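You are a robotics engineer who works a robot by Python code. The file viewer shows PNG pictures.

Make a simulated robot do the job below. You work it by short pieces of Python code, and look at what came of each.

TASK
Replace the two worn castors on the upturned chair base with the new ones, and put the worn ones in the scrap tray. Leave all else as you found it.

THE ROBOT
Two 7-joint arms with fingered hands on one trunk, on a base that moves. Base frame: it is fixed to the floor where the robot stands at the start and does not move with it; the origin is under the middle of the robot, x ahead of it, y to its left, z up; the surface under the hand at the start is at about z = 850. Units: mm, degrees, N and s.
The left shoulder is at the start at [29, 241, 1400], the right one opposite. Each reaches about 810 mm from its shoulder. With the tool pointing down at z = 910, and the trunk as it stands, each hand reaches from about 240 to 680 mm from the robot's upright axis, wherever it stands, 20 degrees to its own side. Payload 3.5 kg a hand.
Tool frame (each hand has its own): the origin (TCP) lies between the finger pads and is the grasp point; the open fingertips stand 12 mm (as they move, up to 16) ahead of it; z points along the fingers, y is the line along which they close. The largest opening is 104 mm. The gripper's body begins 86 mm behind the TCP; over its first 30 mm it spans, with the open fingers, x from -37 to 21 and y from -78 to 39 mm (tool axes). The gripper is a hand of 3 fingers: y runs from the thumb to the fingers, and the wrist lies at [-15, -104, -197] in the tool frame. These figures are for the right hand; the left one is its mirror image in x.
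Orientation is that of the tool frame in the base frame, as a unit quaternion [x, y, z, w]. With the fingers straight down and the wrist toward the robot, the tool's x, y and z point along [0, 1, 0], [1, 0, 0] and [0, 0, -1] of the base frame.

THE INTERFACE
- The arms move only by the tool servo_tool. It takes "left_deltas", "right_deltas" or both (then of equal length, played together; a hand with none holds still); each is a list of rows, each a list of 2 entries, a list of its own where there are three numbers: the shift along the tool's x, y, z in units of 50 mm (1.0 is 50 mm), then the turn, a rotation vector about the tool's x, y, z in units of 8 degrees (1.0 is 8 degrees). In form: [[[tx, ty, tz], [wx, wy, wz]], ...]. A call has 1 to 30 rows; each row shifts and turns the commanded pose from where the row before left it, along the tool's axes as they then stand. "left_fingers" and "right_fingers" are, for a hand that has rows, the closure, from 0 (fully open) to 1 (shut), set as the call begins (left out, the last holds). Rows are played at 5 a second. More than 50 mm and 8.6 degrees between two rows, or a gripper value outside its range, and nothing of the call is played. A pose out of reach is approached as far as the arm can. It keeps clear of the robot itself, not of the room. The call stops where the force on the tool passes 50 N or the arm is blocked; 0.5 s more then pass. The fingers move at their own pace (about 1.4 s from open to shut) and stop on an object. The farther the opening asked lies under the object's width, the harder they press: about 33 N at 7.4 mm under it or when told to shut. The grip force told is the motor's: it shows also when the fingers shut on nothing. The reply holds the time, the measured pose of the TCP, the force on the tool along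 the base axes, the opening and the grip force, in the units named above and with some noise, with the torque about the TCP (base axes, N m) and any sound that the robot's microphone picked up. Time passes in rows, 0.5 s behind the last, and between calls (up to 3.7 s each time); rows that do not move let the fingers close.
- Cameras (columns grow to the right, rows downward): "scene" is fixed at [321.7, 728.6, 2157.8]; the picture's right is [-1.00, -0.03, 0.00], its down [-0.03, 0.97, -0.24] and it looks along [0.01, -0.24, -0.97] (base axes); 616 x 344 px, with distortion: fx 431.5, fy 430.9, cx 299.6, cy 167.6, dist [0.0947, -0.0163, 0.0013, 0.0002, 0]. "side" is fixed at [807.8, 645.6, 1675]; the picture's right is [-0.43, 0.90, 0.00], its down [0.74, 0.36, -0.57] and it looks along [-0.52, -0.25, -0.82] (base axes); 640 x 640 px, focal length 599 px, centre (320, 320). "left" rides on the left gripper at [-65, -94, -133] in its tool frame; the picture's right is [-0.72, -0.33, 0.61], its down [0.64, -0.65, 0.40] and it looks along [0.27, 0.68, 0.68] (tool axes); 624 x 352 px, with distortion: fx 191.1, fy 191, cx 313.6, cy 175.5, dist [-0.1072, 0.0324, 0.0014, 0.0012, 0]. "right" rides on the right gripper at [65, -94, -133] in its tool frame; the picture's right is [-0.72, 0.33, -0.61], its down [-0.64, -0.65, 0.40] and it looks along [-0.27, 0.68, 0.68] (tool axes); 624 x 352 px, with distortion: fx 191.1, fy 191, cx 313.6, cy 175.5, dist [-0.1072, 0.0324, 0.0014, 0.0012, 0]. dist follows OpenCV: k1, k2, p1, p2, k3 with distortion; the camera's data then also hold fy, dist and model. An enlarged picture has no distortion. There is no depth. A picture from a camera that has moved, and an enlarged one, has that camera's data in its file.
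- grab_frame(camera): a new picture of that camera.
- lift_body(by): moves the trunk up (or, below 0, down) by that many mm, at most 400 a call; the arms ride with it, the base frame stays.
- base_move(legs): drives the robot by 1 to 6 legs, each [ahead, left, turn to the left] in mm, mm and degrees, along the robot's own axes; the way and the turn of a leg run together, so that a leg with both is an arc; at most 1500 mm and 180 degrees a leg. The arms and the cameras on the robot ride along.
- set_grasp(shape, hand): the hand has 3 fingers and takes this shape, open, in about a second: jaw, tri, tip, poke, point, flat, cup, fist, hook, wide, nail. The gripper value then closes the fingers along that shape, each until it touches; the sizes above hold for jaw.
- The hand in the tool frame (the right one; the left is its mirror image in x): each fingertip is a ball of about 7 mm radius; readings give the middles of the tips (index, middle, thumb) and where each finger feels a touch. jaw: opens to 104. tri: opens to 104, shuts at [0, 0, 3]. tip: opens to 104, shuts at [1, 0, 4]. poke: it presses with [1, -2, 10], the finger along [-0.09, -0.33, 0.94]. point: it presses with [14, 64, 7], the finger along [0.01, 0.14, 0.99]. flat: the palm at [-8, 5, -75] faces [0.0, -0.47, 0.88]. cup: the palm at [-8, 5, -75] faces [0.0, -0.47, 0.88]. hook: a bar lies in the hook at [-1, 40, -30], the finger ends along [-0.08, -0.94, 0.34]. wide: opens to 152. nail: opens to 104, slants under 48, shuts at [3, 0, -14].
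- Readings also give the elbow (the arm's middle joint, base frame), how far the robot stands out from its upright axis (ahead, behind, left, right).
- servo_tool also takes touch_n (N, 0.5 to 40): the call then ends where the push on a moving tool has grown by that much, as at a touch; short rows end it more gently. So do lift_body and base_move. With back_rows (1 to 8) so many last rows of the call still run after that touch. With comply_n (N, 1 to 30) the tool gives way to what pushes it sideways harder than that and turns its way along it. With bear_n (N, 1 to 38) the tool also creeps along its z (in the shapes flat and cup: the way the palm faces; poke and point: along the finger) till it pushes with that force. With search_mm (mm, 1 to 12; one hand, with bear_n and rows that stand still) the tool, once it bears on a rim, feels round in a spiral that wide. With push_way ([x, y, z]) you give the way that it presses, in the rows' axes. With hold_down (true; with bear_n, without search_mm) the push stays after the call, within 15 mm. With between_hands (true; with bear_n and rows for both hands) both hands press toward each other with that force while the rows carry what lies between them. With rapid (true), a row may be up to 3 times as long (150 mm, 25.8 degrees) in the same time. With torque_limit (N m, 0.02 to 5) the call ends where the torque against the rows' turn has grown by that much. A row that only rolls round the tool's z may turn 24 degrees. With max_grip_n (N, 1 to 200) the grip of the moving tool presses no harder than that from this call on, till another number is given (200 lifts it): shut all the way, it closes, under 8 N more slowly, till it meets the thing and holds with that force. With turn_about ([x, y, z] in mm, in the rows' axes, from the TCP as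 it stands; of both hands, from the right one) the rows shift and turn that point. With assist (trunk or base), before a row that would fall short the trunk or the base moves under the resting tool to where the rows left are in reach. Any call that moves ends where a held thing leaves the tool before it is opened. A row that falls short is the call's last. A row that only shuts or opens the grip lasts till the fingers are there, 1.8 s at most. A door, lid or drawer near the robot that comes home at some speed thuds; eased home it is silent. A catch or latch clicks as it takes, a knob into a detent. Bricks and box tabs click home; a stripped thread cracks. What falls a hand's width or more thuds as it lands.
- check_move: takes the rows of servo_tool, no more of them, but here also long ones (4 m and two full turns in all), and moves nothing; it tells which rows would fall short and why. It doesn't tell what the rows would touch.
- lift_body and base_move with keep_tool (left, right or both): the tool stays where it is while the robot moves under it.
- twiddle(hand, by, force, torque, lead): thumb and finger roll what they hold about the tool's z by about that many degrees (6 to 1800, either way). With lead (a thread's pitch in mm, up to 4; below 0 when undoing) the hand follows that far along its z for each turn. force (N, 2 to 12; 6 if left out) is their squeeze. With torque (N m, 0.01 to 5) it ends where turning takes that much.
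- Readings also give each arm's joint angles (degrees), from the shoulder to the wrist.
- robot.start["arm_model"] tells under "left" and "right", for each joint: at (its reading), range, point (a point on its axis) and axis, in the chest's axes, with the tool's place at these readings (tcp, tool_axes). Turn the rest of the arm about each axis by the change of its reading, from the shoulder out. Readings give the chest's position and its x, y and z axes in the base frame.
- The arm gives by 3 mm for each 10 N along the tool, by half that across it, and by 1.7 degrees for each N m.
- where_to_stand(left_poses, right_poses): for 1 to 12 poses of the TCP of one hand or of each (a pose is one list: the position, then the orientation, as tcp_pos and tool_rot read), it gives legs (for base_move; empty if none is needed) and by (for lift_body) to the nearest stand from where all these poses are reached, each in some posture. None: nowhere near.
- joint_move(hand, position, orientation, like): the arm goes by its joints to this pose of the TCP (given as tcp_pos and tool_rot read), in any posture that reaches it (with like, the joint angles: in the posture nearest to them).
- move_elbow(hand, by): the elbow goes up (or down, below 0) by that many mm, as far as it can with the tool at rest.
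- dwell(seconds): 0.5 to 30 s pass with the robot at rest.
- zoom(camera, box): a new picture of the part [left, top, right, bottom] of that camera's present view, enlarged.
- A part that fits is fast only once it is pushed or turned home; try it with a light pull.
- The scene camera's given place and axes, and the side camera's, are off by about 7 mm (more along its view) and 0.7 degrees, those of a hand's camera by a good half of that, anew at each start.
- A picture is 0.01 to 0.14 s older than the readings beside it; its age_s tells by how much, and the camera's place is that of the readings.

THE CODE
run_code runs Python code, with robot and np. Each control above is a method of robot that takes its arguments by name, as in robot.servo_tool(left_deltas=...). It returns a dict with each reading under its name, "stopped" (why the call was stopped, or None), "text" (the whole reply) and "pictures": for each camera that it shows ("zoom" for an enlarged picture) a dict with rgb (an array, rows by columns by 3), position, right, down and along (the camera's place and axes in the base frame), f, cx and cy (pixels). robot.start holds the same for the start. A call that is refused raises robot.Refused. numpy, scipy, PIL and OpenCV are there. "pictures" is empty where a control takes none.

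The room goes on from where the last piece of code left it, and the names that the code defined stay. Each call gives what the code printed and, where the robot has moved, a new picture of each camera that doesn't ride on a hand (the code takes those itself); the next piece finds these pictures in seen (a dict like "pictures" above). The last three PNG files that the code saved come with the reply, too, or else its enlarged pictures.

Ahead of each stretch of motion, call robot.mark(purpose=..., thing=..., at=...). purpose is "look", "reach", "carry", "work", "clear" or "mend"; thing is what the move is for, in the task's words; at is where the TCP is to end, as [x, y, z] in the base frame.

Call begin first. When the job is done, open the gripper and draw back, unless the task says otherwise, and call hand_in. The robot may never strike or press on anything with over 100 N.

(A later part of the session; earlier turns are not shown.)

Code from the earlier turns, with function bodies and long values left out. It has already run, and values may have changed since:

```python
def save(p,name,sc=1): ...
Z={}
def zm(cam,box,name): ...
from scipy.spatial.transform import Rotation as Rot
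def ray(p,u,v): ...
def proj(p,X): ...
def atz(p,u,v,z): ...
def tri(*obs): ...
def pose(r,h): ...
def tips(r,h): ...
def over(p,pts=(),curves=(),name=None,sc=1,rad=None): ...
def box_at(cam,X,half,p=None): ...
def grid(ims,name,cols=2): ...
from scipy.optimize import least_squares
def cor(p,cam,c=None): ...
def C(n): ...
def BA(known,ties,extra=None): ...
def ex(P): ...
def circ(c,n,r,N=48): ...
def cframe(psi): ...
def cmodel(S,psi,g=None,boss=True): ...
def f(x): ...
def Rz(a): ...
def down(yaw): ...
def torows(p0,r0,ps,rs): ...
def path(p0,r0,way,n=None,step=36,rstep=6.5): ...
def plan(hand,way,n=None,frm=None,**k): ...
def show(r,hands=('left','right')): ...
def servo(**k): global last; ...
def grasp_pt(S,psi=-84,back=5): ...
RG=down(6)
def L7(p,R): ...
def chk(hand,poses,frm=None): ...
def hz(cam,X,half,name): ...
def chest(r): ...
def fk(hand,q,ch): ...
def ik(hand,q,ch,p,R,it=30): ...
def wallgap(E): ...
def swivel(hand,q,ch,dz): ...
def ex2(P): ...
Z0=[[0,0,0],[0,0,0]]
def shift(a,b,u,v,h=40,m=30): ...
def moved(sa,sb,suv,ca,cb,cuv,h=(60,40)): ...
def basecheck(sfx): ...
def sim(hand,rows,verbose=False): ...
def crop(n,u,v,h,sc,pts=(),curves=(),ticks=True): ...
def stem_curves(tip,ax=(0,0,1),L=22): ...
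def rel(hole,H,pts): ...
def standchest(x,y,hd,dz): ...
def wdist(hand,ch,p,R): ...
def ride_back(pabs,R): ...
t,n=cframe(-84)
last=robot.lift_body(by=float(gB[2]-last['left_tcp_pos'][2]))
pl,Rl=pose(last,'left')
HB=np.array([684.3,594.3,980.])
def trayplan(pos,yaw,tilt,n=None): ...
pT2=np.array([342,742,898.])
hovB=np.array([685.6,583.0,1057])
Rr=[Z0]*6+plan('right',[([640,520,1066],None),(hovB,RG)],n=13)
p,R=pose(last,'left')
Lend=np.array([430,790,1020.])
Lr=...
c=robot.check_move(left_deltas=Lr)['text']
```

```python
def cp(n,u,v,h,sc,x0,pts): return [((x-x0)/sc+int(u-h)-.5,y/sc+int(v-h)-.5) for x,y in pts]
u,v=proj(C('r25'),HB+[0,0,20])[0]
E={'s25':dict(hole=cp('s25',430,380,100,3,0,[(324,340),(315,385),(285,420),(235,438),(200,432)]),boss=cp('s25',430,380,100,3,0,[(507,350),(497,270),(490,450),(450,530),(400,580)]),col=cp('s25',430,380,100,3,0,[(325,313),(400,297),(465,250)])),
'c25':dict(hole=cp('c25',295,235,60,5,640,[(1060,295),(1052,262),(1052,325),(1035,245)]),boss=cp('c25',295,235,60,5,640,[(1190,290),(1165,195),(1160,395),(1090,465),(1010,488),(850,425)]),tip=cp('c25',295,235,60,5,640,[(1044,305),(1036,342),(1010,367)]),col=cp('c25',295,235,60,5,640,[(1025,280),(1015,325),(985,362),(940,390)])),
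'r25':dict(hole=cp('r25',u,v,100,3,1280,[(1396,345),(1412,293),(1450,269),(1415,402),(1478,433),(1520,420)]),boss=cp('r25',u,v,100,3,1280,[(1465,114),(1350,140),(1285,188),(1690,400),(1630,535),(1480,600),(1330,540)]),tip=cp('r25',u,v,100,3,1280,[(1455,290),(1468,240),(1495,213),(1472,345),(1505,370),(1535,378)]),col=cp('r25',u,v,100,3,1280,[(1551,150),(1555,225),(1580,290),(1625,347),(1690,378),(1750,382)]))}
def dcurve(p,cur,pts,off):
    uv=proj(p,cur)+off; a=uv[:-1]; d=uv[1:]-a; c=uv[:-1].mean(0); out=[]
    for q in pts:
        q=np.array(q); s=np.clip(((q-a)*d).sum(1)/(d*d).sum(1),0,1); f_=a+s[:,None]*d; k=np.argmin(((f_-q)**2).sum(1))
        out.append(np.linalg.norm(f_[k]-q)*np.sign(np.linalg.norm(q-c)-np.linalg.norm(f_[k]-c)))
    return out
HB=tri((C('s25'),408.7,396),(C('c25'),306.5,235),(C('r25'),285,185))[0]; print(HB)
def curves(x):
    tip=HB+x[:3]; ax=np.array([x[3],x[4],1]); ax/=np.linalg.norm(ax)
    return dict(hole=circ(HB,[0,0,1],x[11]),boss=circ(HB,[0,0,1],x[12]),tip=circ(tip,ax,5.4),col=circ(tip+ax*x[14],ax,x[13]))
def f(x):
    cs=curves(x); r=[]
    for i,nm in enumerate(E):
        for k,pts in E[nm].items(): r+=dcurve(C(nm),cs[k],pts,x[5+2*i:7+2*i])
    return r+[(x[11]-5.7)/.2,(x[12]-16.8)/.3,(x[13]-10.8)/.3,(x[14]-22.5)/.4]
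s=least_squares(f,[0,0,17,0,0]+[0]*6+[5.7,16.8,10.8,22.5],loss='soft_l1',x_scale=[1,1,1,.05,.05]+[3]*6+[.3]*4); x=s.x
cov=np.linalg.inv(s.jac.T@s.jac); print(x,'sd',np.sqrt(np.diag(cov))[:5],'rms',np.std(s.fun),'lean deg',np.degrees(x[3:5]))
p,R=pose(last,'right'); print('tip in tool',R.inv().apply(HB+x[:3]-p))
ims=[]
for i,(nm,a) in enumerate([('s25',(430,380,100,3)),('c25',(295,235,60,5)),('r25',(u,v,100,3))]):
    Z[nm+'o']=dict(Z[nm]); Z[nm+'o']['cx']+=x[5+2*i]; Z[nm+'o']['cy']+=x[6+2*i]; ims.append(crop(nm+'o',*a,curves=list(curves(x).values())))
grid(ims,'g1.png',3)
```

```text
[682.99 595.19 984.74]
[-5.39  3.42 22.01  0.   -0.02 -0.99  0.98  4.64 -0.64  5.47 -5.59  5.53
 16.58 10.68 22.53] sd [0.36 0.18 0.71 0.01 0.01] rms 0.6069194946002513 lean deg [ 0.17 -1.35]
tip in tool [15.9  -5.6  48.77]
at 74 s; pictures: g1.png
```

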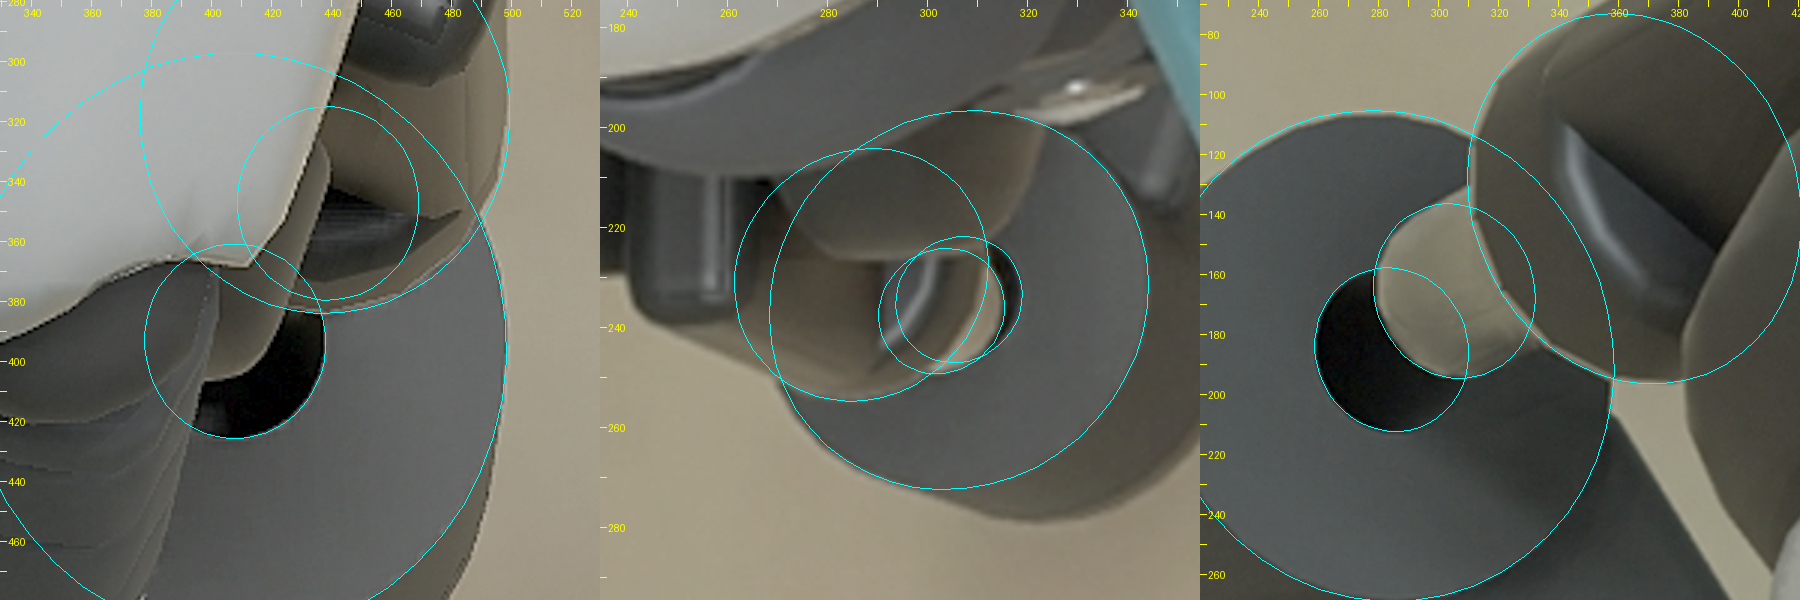

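```python
p,R=pose(last,'right'); tipT=np.array([13.5,-4,54.]); tipw=p+R.apply(tipT)
R2=Rot.from_euler('x',-1.3,degrees=True)*R; p2=tipw+[5.4,-3.4,-16]-R2.apply(tipT); print(p2)
robot.mark(purpose='carry',thing='new castor into the far socket',at=list(map(float,p2-[0,0,28])))
servo(right_deltas=plan('right',[(p2,R2)],n=4))
zm('side',[255,520,365,630],'s26'); zm('scene',[115,185,215,241],'c26'); hz('right',HB+[0,0,10],52,'r26')
u,v=proj(C('r26'),HB+[0,0,10])[0]
grid([crop('s26',430,380,100,3),crop('c26',295,235,60,5),crop('r26',u,v,100,3)],'g1.png',3)
```

```text
[ 690.4   581.23 1039.78]
t 75.3 stopped: None
left [ 428.5  788.8 1020.8] rot [12.1   1.06  8.04] F [0.4, -0.9, 0.1] T [0.0, 0.01, 0.02] open 69.4 grip 0.0
right [ 689.3  581.6 1040.8] rot [-1.13  0.    5.91] F [-0.5, 0.5, -1.8] T [0.0, 0.01, -0.01] open 29.6 grip 32.9
  | right_touch: [[5.7, 16.5, 4.0], [-10.5, 17.8, 4.4], [-0.1, -26.0, 3.5]]
  | right joints allow a turn about the tool's z of: [40.0, -60.0]
  | stops so far: 1
at 75 s; pictures: scene, side, c26.png, r26.png, g1.png
```

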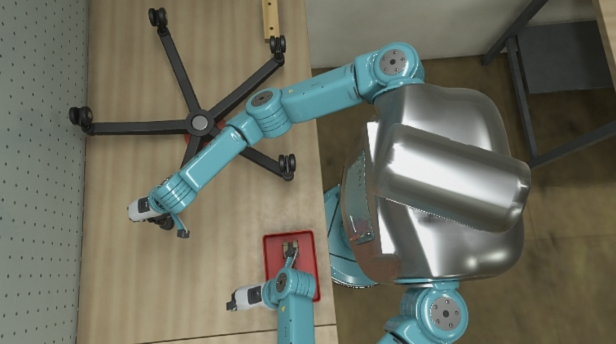

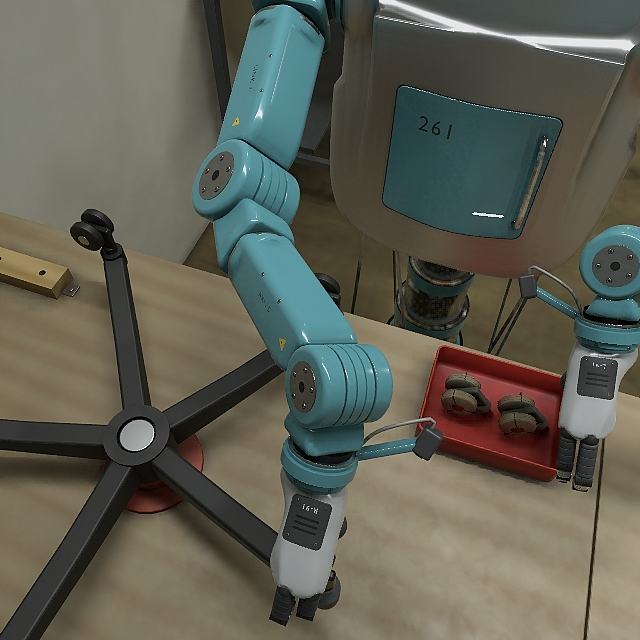

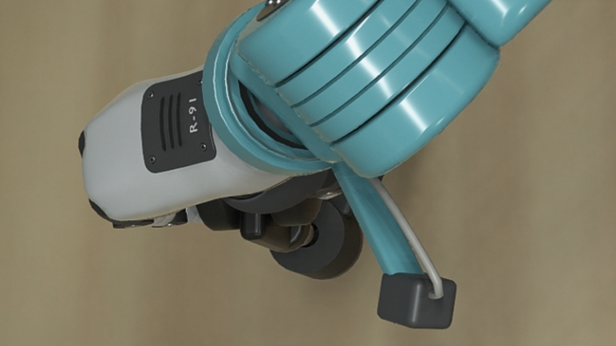

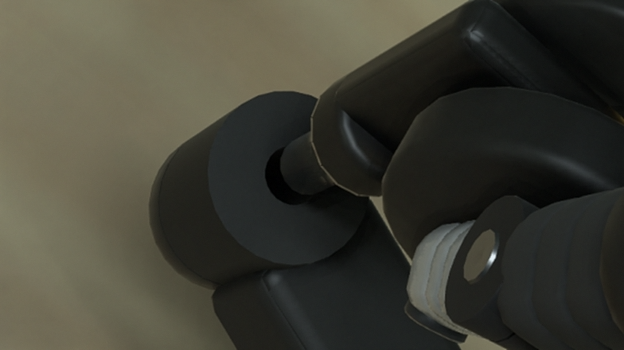

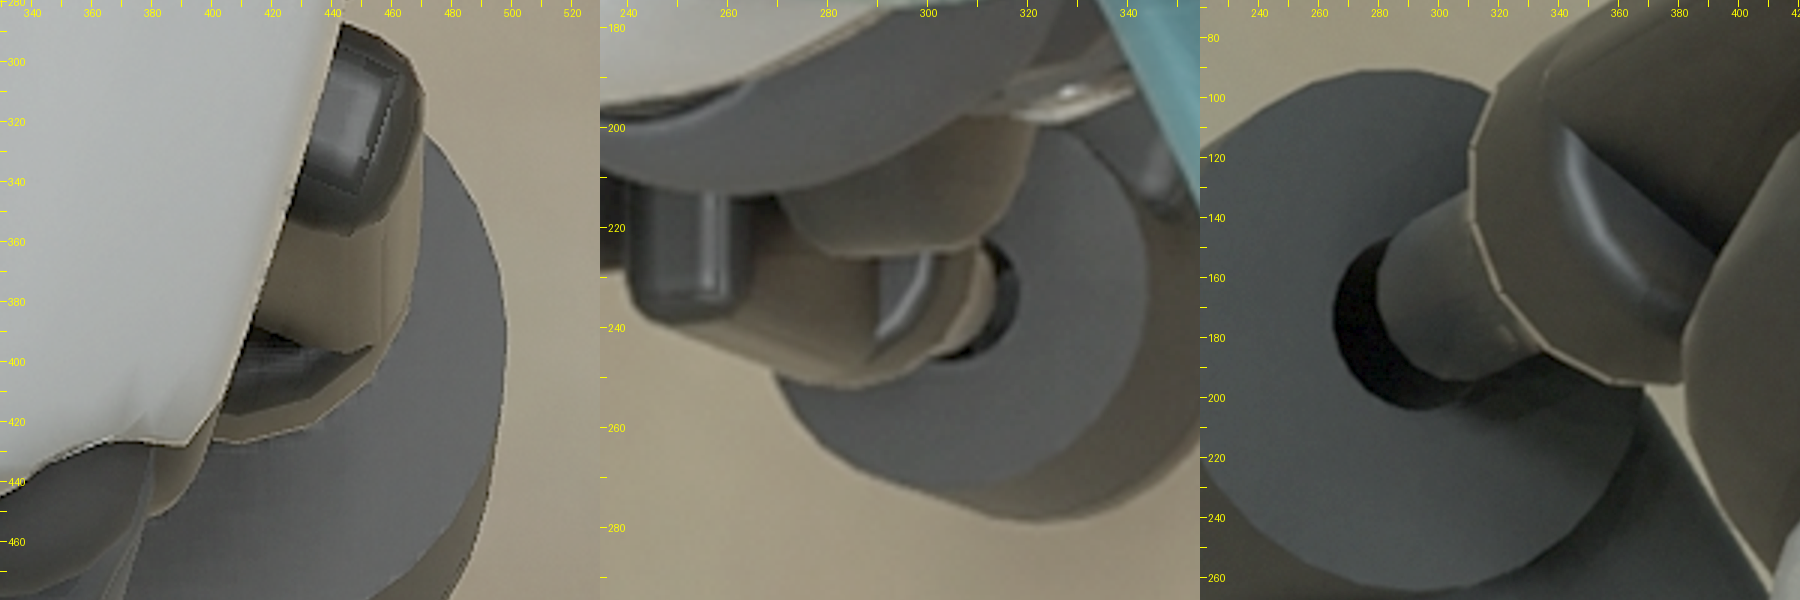

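```python
E={'s26':dict(boss=cp('s26',430,380,100,3,0,[(507,350),(497,270),(490,450),(450,530),(400,580),(470,195),(430,140)]),col=cp('s26',430,380,100,3,0,[(240,443),(315,426),(378,378),(410,312)])),
'c26':dict(hole=cp('c26',295,235,60,5,600,[(1020,295),(1012,262),(1012,325),(995,245),(960,362)]),boss=cp('c26',295,235,60,5,600,[(1150,290),(1125,195),(1120,395),(1050,465),(970,488),(810,425)]),tip=cp('c26',295,235,60,5,600,[(995,285),(986,322),(962,347)]),col=cp('c26',295,235,60,5,600,[(979,270),(969,315),(940,350),(895,378)])),
'r26':dict(hole=cp('r26',u,v,100,3,1200,[(1333,315),(1348,265),(1385,239),(1355,378),(1420,410),(1455,402)]),boss=cp('r26',u,v,100,3,1200,[(1400,69),(1290,90),(1210,142),(1643,400),(1570,535),(1420,591),(1270,540)]),tip=cp('r26',u,v,100,3,1200,[(1377,290),(1390,242),(1417,215),(1394,347),(1427,373),(1457,381)]),col=cp('r26',u,v,100,3,1200,[(1470,150),(1472,225),(1497,292),(1543,350),(1610,383),(1670,386)]))}
s=least_squares(f,[0,0,7,0,0]+[0]*6+[5.7,16.8,10.8,22.5],loss='soft_l1',x_scale=[1,1,1,.05,.05]+[3]*6+[.3]*4); x=s.x
cov=np.linalg.inv(s.jac.T@s.jac); print(x,'sd',np.sqrt(np.diag(cov))[:5],'rms',np.std(s.fun),'lean deg',np.degrees(x[3:5]))
ims=[]
for i,(nm,a) in enumerate([('s26',(430,380,100,3)),('c26',(295,235,60,5)),('r26',(u,v,100,3))]):
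    Z[nm+'o']=dict(Z[nm]); Z[nm+'o']['cx']+=x[5+2*i]; Z[nm+'o']['cy']+=x[6+2*i]; ims.append(crop(nm+'o',*a,curves=list(curves(x).values())))
grid(ims,'g1.png',3)
```

```text
[ 0.6   0.12  5.12 -0.01  0.   -0.83  0.79  4.43 -0.84 -4.21 -6.87  5.56
 16.64 10.6  22.53] sd [0.29 0.16 0.54 0.01 0.01] rms 0.5590221922476597 lean deg [-0.78  0.1 ]
at 75 s; pictures: g1.png
```

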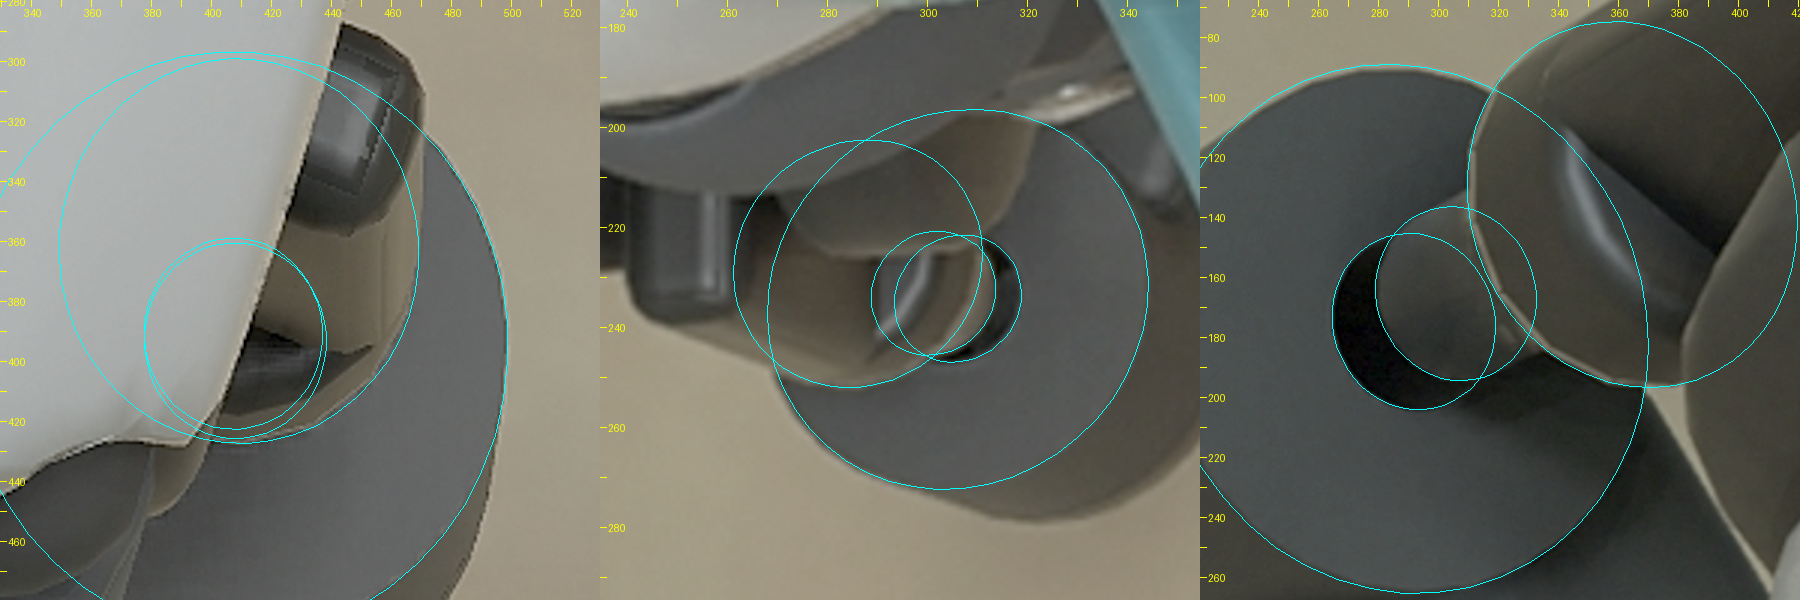

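```python
p,R=pose(last,'right'); d=np.array([-0.4,-0.1,0]); z_start=p[2]
servo(right_deltas=torows(p,R,[p+d-[0,0,z] for z in(3,6,9,12,15,18)],[R]*6),touch_n=3)
if not last['stopped'] and abs(last['right_wrist_force'][2]+1)<2.5:
    p,R=pose(last,'right'); pc=p.copy()
    robot.mark(purpose='work',thing='new castor, pushed home in the far socket',at=list(map(float,p-[0,0,12])))
    servo(right_deltas=torows(p,R,[p-[0,0,3*k] for k in range(1,9)],[R]*8),touch_n=30)
print(last['right_fingertips'])
hz('right',HB+[0,0,10],70,'r27'); zm('scene',[115,185,215,241],'c27')
grid([over(C('r27')),over(C('r11')),over(C('c27'))],'g1.png',2)
```

```text
t 76.9 stopped: None
left [ 428.5  788.8 1020.9] rot [12.1   1.06  8.04] F [-1.1, 0.4, -0.1] T [-0.01, -0.01, -0.01] open 69.4 grip 0.0
right [ 690.5  581.1 1023.6] rot [-1.05  0.08  5.84] F [0.0, 0.5, -0.8] T [0.0, 0.04, -0.05] open 29.6 grip 33.2
  | right_touch: [[6.3, 17.6, 3.4], [-10.4, 17.9, 3.8], [0.1, -25.4, 3.2]]
  | right joints allow a turn about the tool's z of: [30.0, -60.0]
  | stops so far: 1
t 78.7 stopped: None
left [ 426.5  788.2 1021.5] rot [12.1   0.89  8.04] F [0.1, -0.2, -0.8] T [0.0, -0.03, 0.0] open 69.4 grip 0.0
right [ 690.4  582.2 1010. ] rot [-0.89 -0.41  6.  ] F [-2.4, -1.5, 17.3] T [-0.13, 0.15, -0.03] open 30.2 grip 32.7
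  | right_touch: [[5.9, 18.3, 4.3], [-12.1, 16.9, 3.4], [0.5, -26.7, 3.7]]
  | right joints allow a turn about the tool's z of: [30.0, -50.0]
  | heard: snap
  | stops so far: 1
[[5.9, 21.1, 3.9], [-12.0, 22.2, 4.2], [-0.2, -31.1, 2.1]]
at 79 s; pictures: scene, side, r27.png, c27.png, g1.png
```

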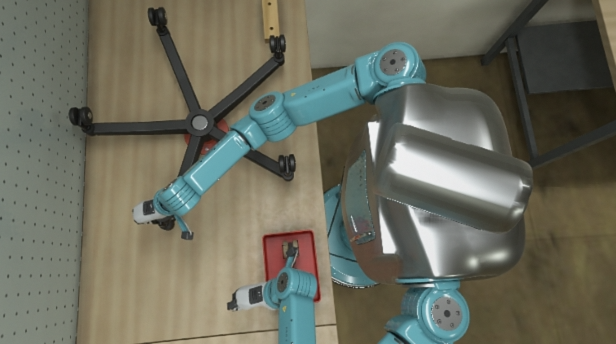

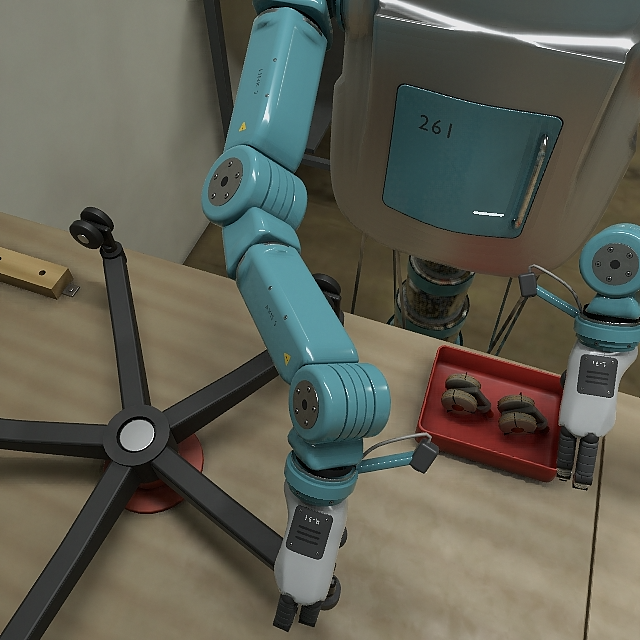

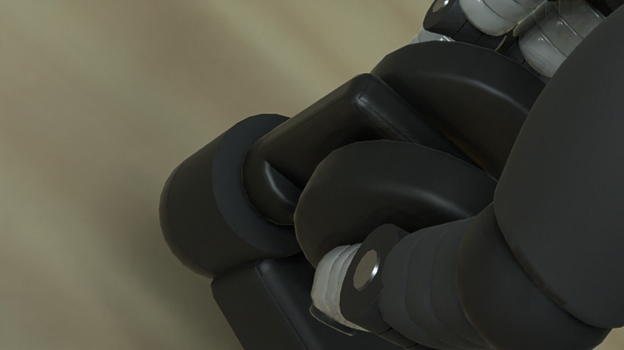

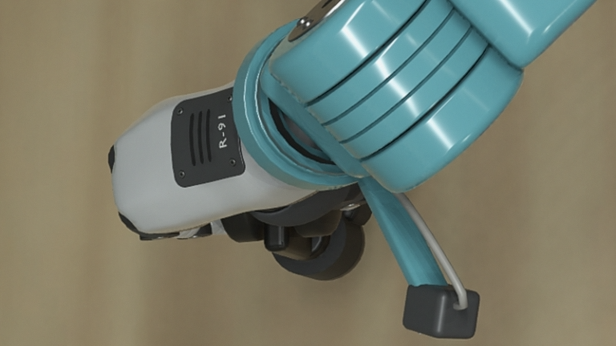

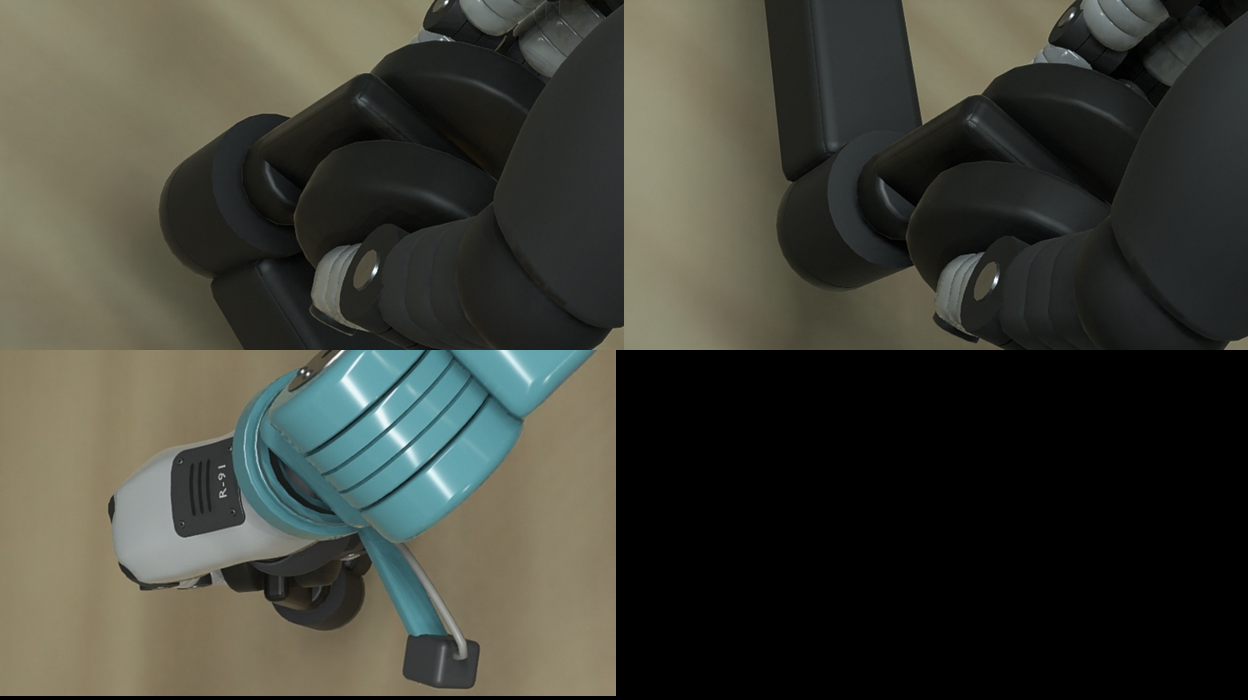

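```python
robot.mark(purpose='work',thing='new castor, light pull to try it',at=[690.4,581.5,1020])
servo(right_deltas=[[[0,0,-z/50],[0,0,0]] for z in(5,6,5,3.5,2)]+[Z0]*2)
hz('right',HB+[0,0,10],70,'r28')
grid([over(C('r27')),over(C('r28'))],'g1.png',2)
```

```text
t 80.3 stopped: None
left [ 428.1  789.4 1021.3] rot [12.1   0.89  8.04] F [-0.3, 0.6, 0.0] T [0.01, -0.03, -0.04] open 69.4 grip 0.1
right [ 689.6  580.1 1019.1] rot [-0.97  0.    6.  ] F [-0.6, -2.7, -4.7] T [0.0, -0.16, 0.04] open 29.6 grip 33.1
  | left_mean force: [-0.12, -0.43, -0.43]
  | right_mean force: [-0.64, -2.37, -4.84]
  | right_touch: [[6.2, 17.4, 4.5], [-11.8, 17.9, 3.5], [0.0, -27.3, 2.6]]
  | right joints allow a turn about the tool's z of: [30.0, -60.0]
  | stops so far: 1
at 80 s; pictures: scene, side, r28.png, g1.png
```

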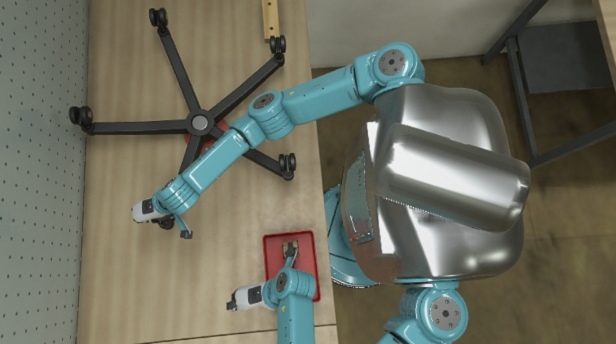

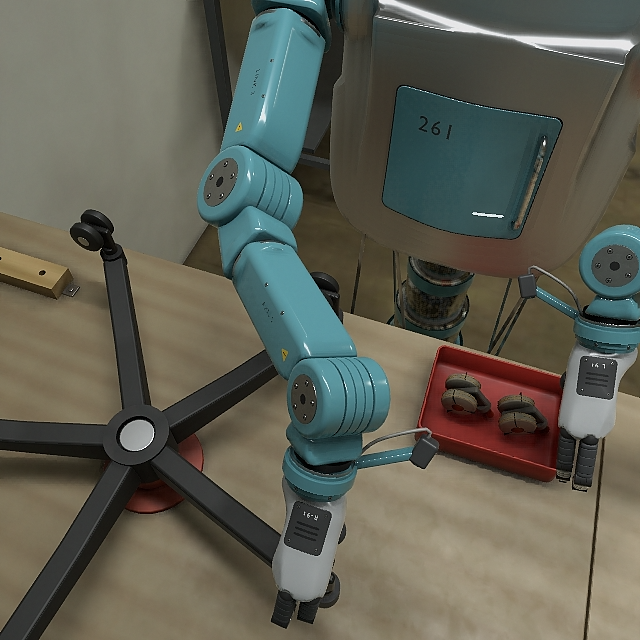

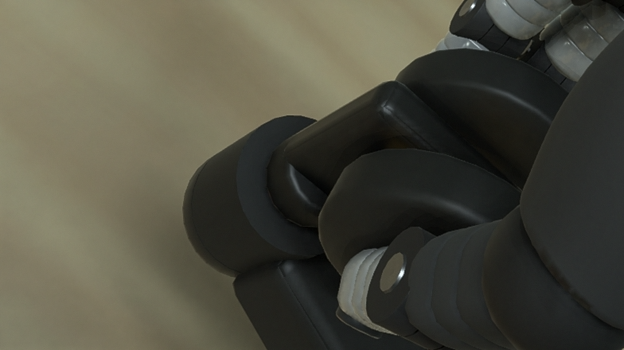

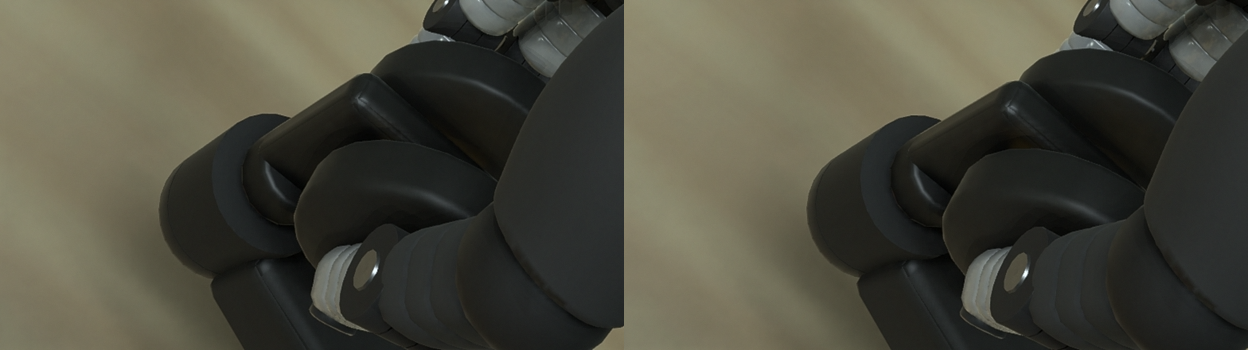

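```python
p,R=pose(last,'right'); p2=p+[0,0,-3]; Rend=np.array([560,410,1150.])
Rr=[[[0,0,2.5/50],[0,0,0]]]*2+[Z0]*2+plan('right',[(p2+[0,0,30],None),(p2+[-8,-15,70],None),(Rend,RG)],frm=(p2,R),step=36)
c=robot.check_move(right_deltas=Rr)['text']; print(c); print(sim('right',Rr)[:,:6].round())
if c.startswith('every row'):
    robot.mark(purpose='clear',thing='new castor in the far socket',at=list(map(float,Rend)))
    servo(right_deltas=Rr,right_fingers=0.0)
    zm('side',[255,520,365,630],'sB9'); zm('side',[40,190,146,296],'sA9'); zm('scene',[115,185,215,241],'cB9'); zm('side',[400,330,590,520],'sT9'); zm('scene',[230,20,330,76],'cA9'); zm('side',[270,255,370,355],'sC9');zm('scene',[110,0,210,56],'cE9'); zm('scene',[40,92,140,148],'cD9')
    print('tray',shift('sT','sT9',140,70),'D',shift('cD','cD9',300,230),'E',shift('cE','cE9',315,190))
    grid([over(C('sA9')),over(C('sB9')),over(C('sT9')),over(C('cA9')),over(C('cB9')),over(C('cB'))],'g1.png',3)
```

```text
every row is in reach
right fingertips at the last pose, as now bent (base frame): [[580.0, 420.0, 1147.0], [583.0, 402.0, 1147.0], [529.0, 409.0, 1148.0]]
[[ 690.  580. 1017.  388.  361. 1193.]
 [ 690.  580. 1014.  388.  362. 1193.]
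 [ 690.  580. 1014.  388.  362. 1193.]
 [ 690.  580. 1014.  388.  362. 1193.]
 [ 690.  580. 1022.  389.  361. 1195.]
 [ 690.  580. 1041.  393.  359. 1202.]
 [ 686.  573. 1071.  398.  349. 1210.]
 [ 678.  559. 1091.  400.  332. 1210.]
 [ 668.  544. 1105.  400.  315. 1208.]
 [ 655.  526. 1118.  399.  295. 1205.]
 [ 639.  505. 1129.  395.  274. 1201.]
 [ 620.  481. 1138.  389.  250. 1196.]
 [ 598.  455. 1144.  380.  224. 1191.]
 [ 578.  431. 1147.  369.  201. 1186.]
 [ 565.  416. 1148.  361.  186. 1183.]
 [ 560.  410. 1148.  357.  180. 1182.]]
t 83.9 stopped: None
left [ 427.8  789.6 1021. ] rot [12.1   0.89  8.04] F [-1.4, 0.1, 0.1] T [0.0, -0.01, 0.01] open 69.4 grip 0.0
right [ 559.1  412.  1149.7] rot [-0.32  0.16  6.16] F [-0.6, -0.2, -0.3] T [0.05, -0.01, -0.02] open 100.7 grip 0.0
  | right joints allow a turn about the tool's z of: [140.0, -200.0]
  | stops so far: 1
tray (array([0. , 0.1], dtype=float32), 0.9807613492012024) D (array([0.24, 1.28], dtype=float32), 0.9867386817932129) E (array([-0.4 ,  0.85], dtype=float32), 0.9908328652381897)
at 84 s; pictures: scene, side, cE9.png, cD9.png, g1.png
```

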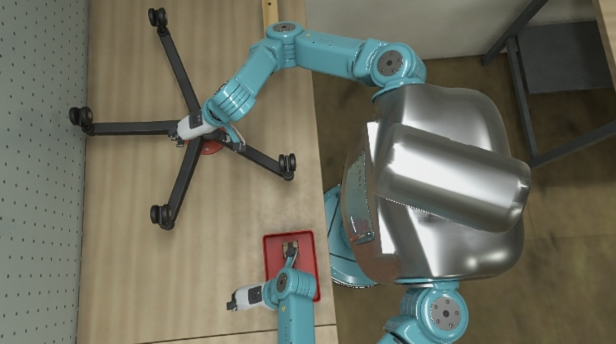

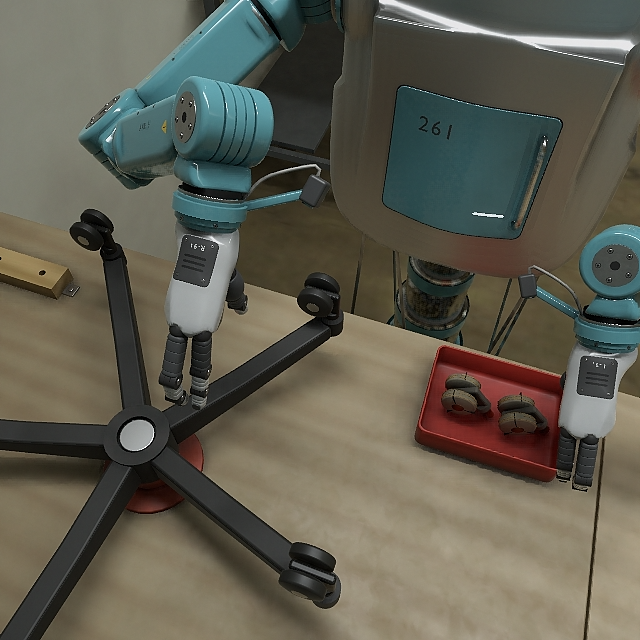

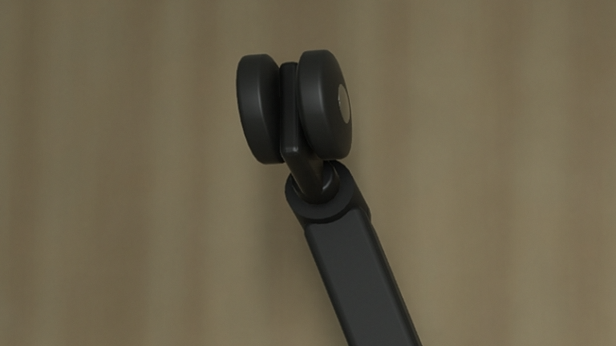

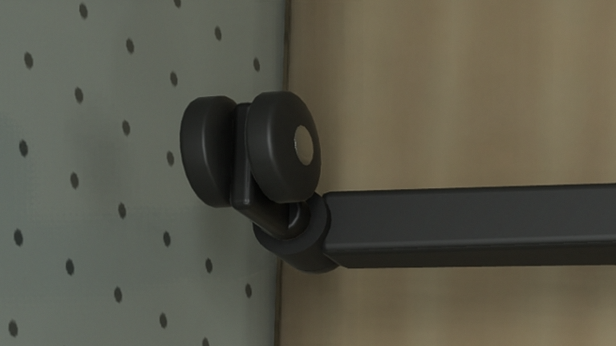

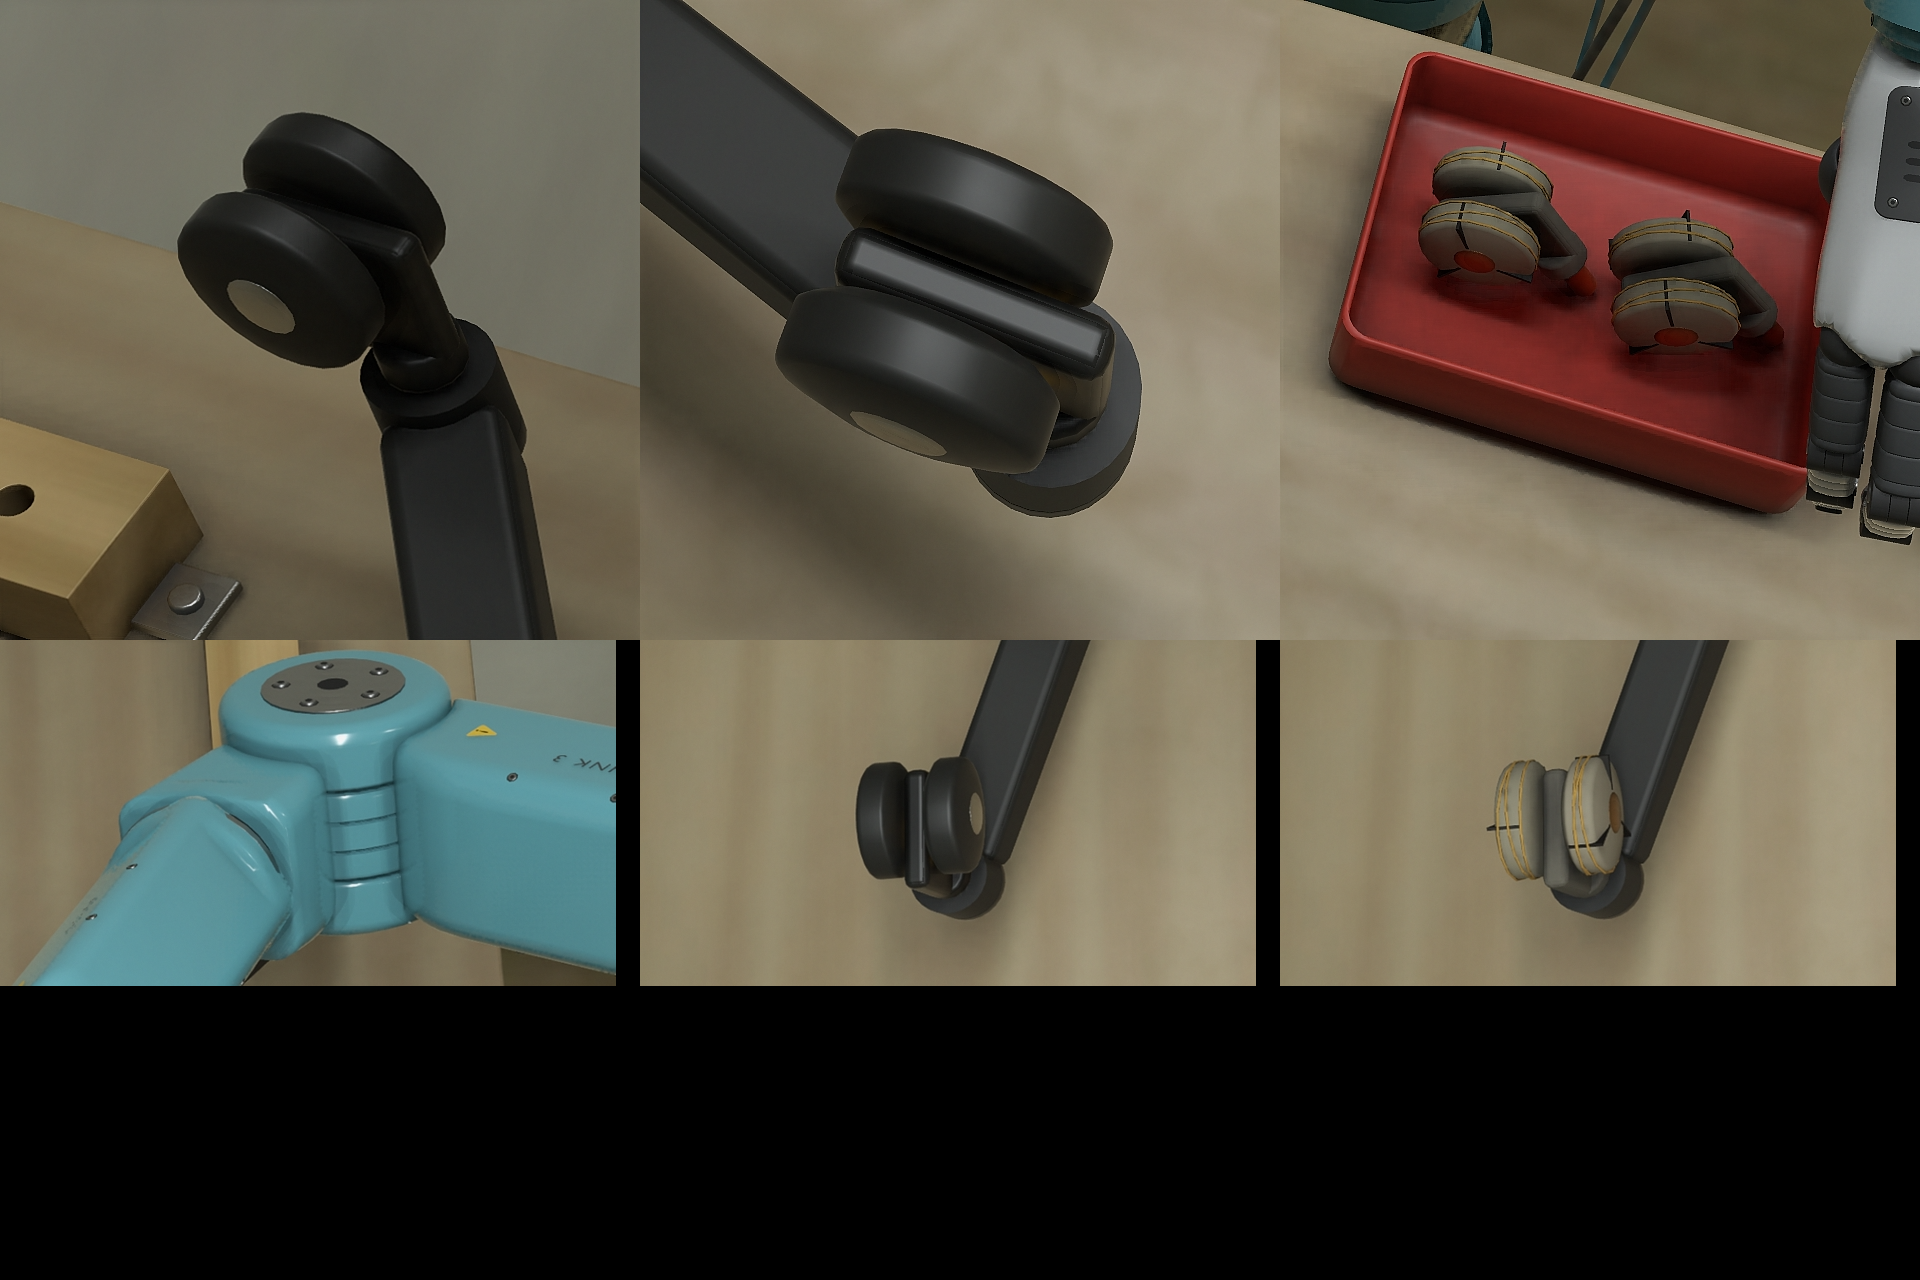

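Request:
hand_in()

```text
Handed in.
```

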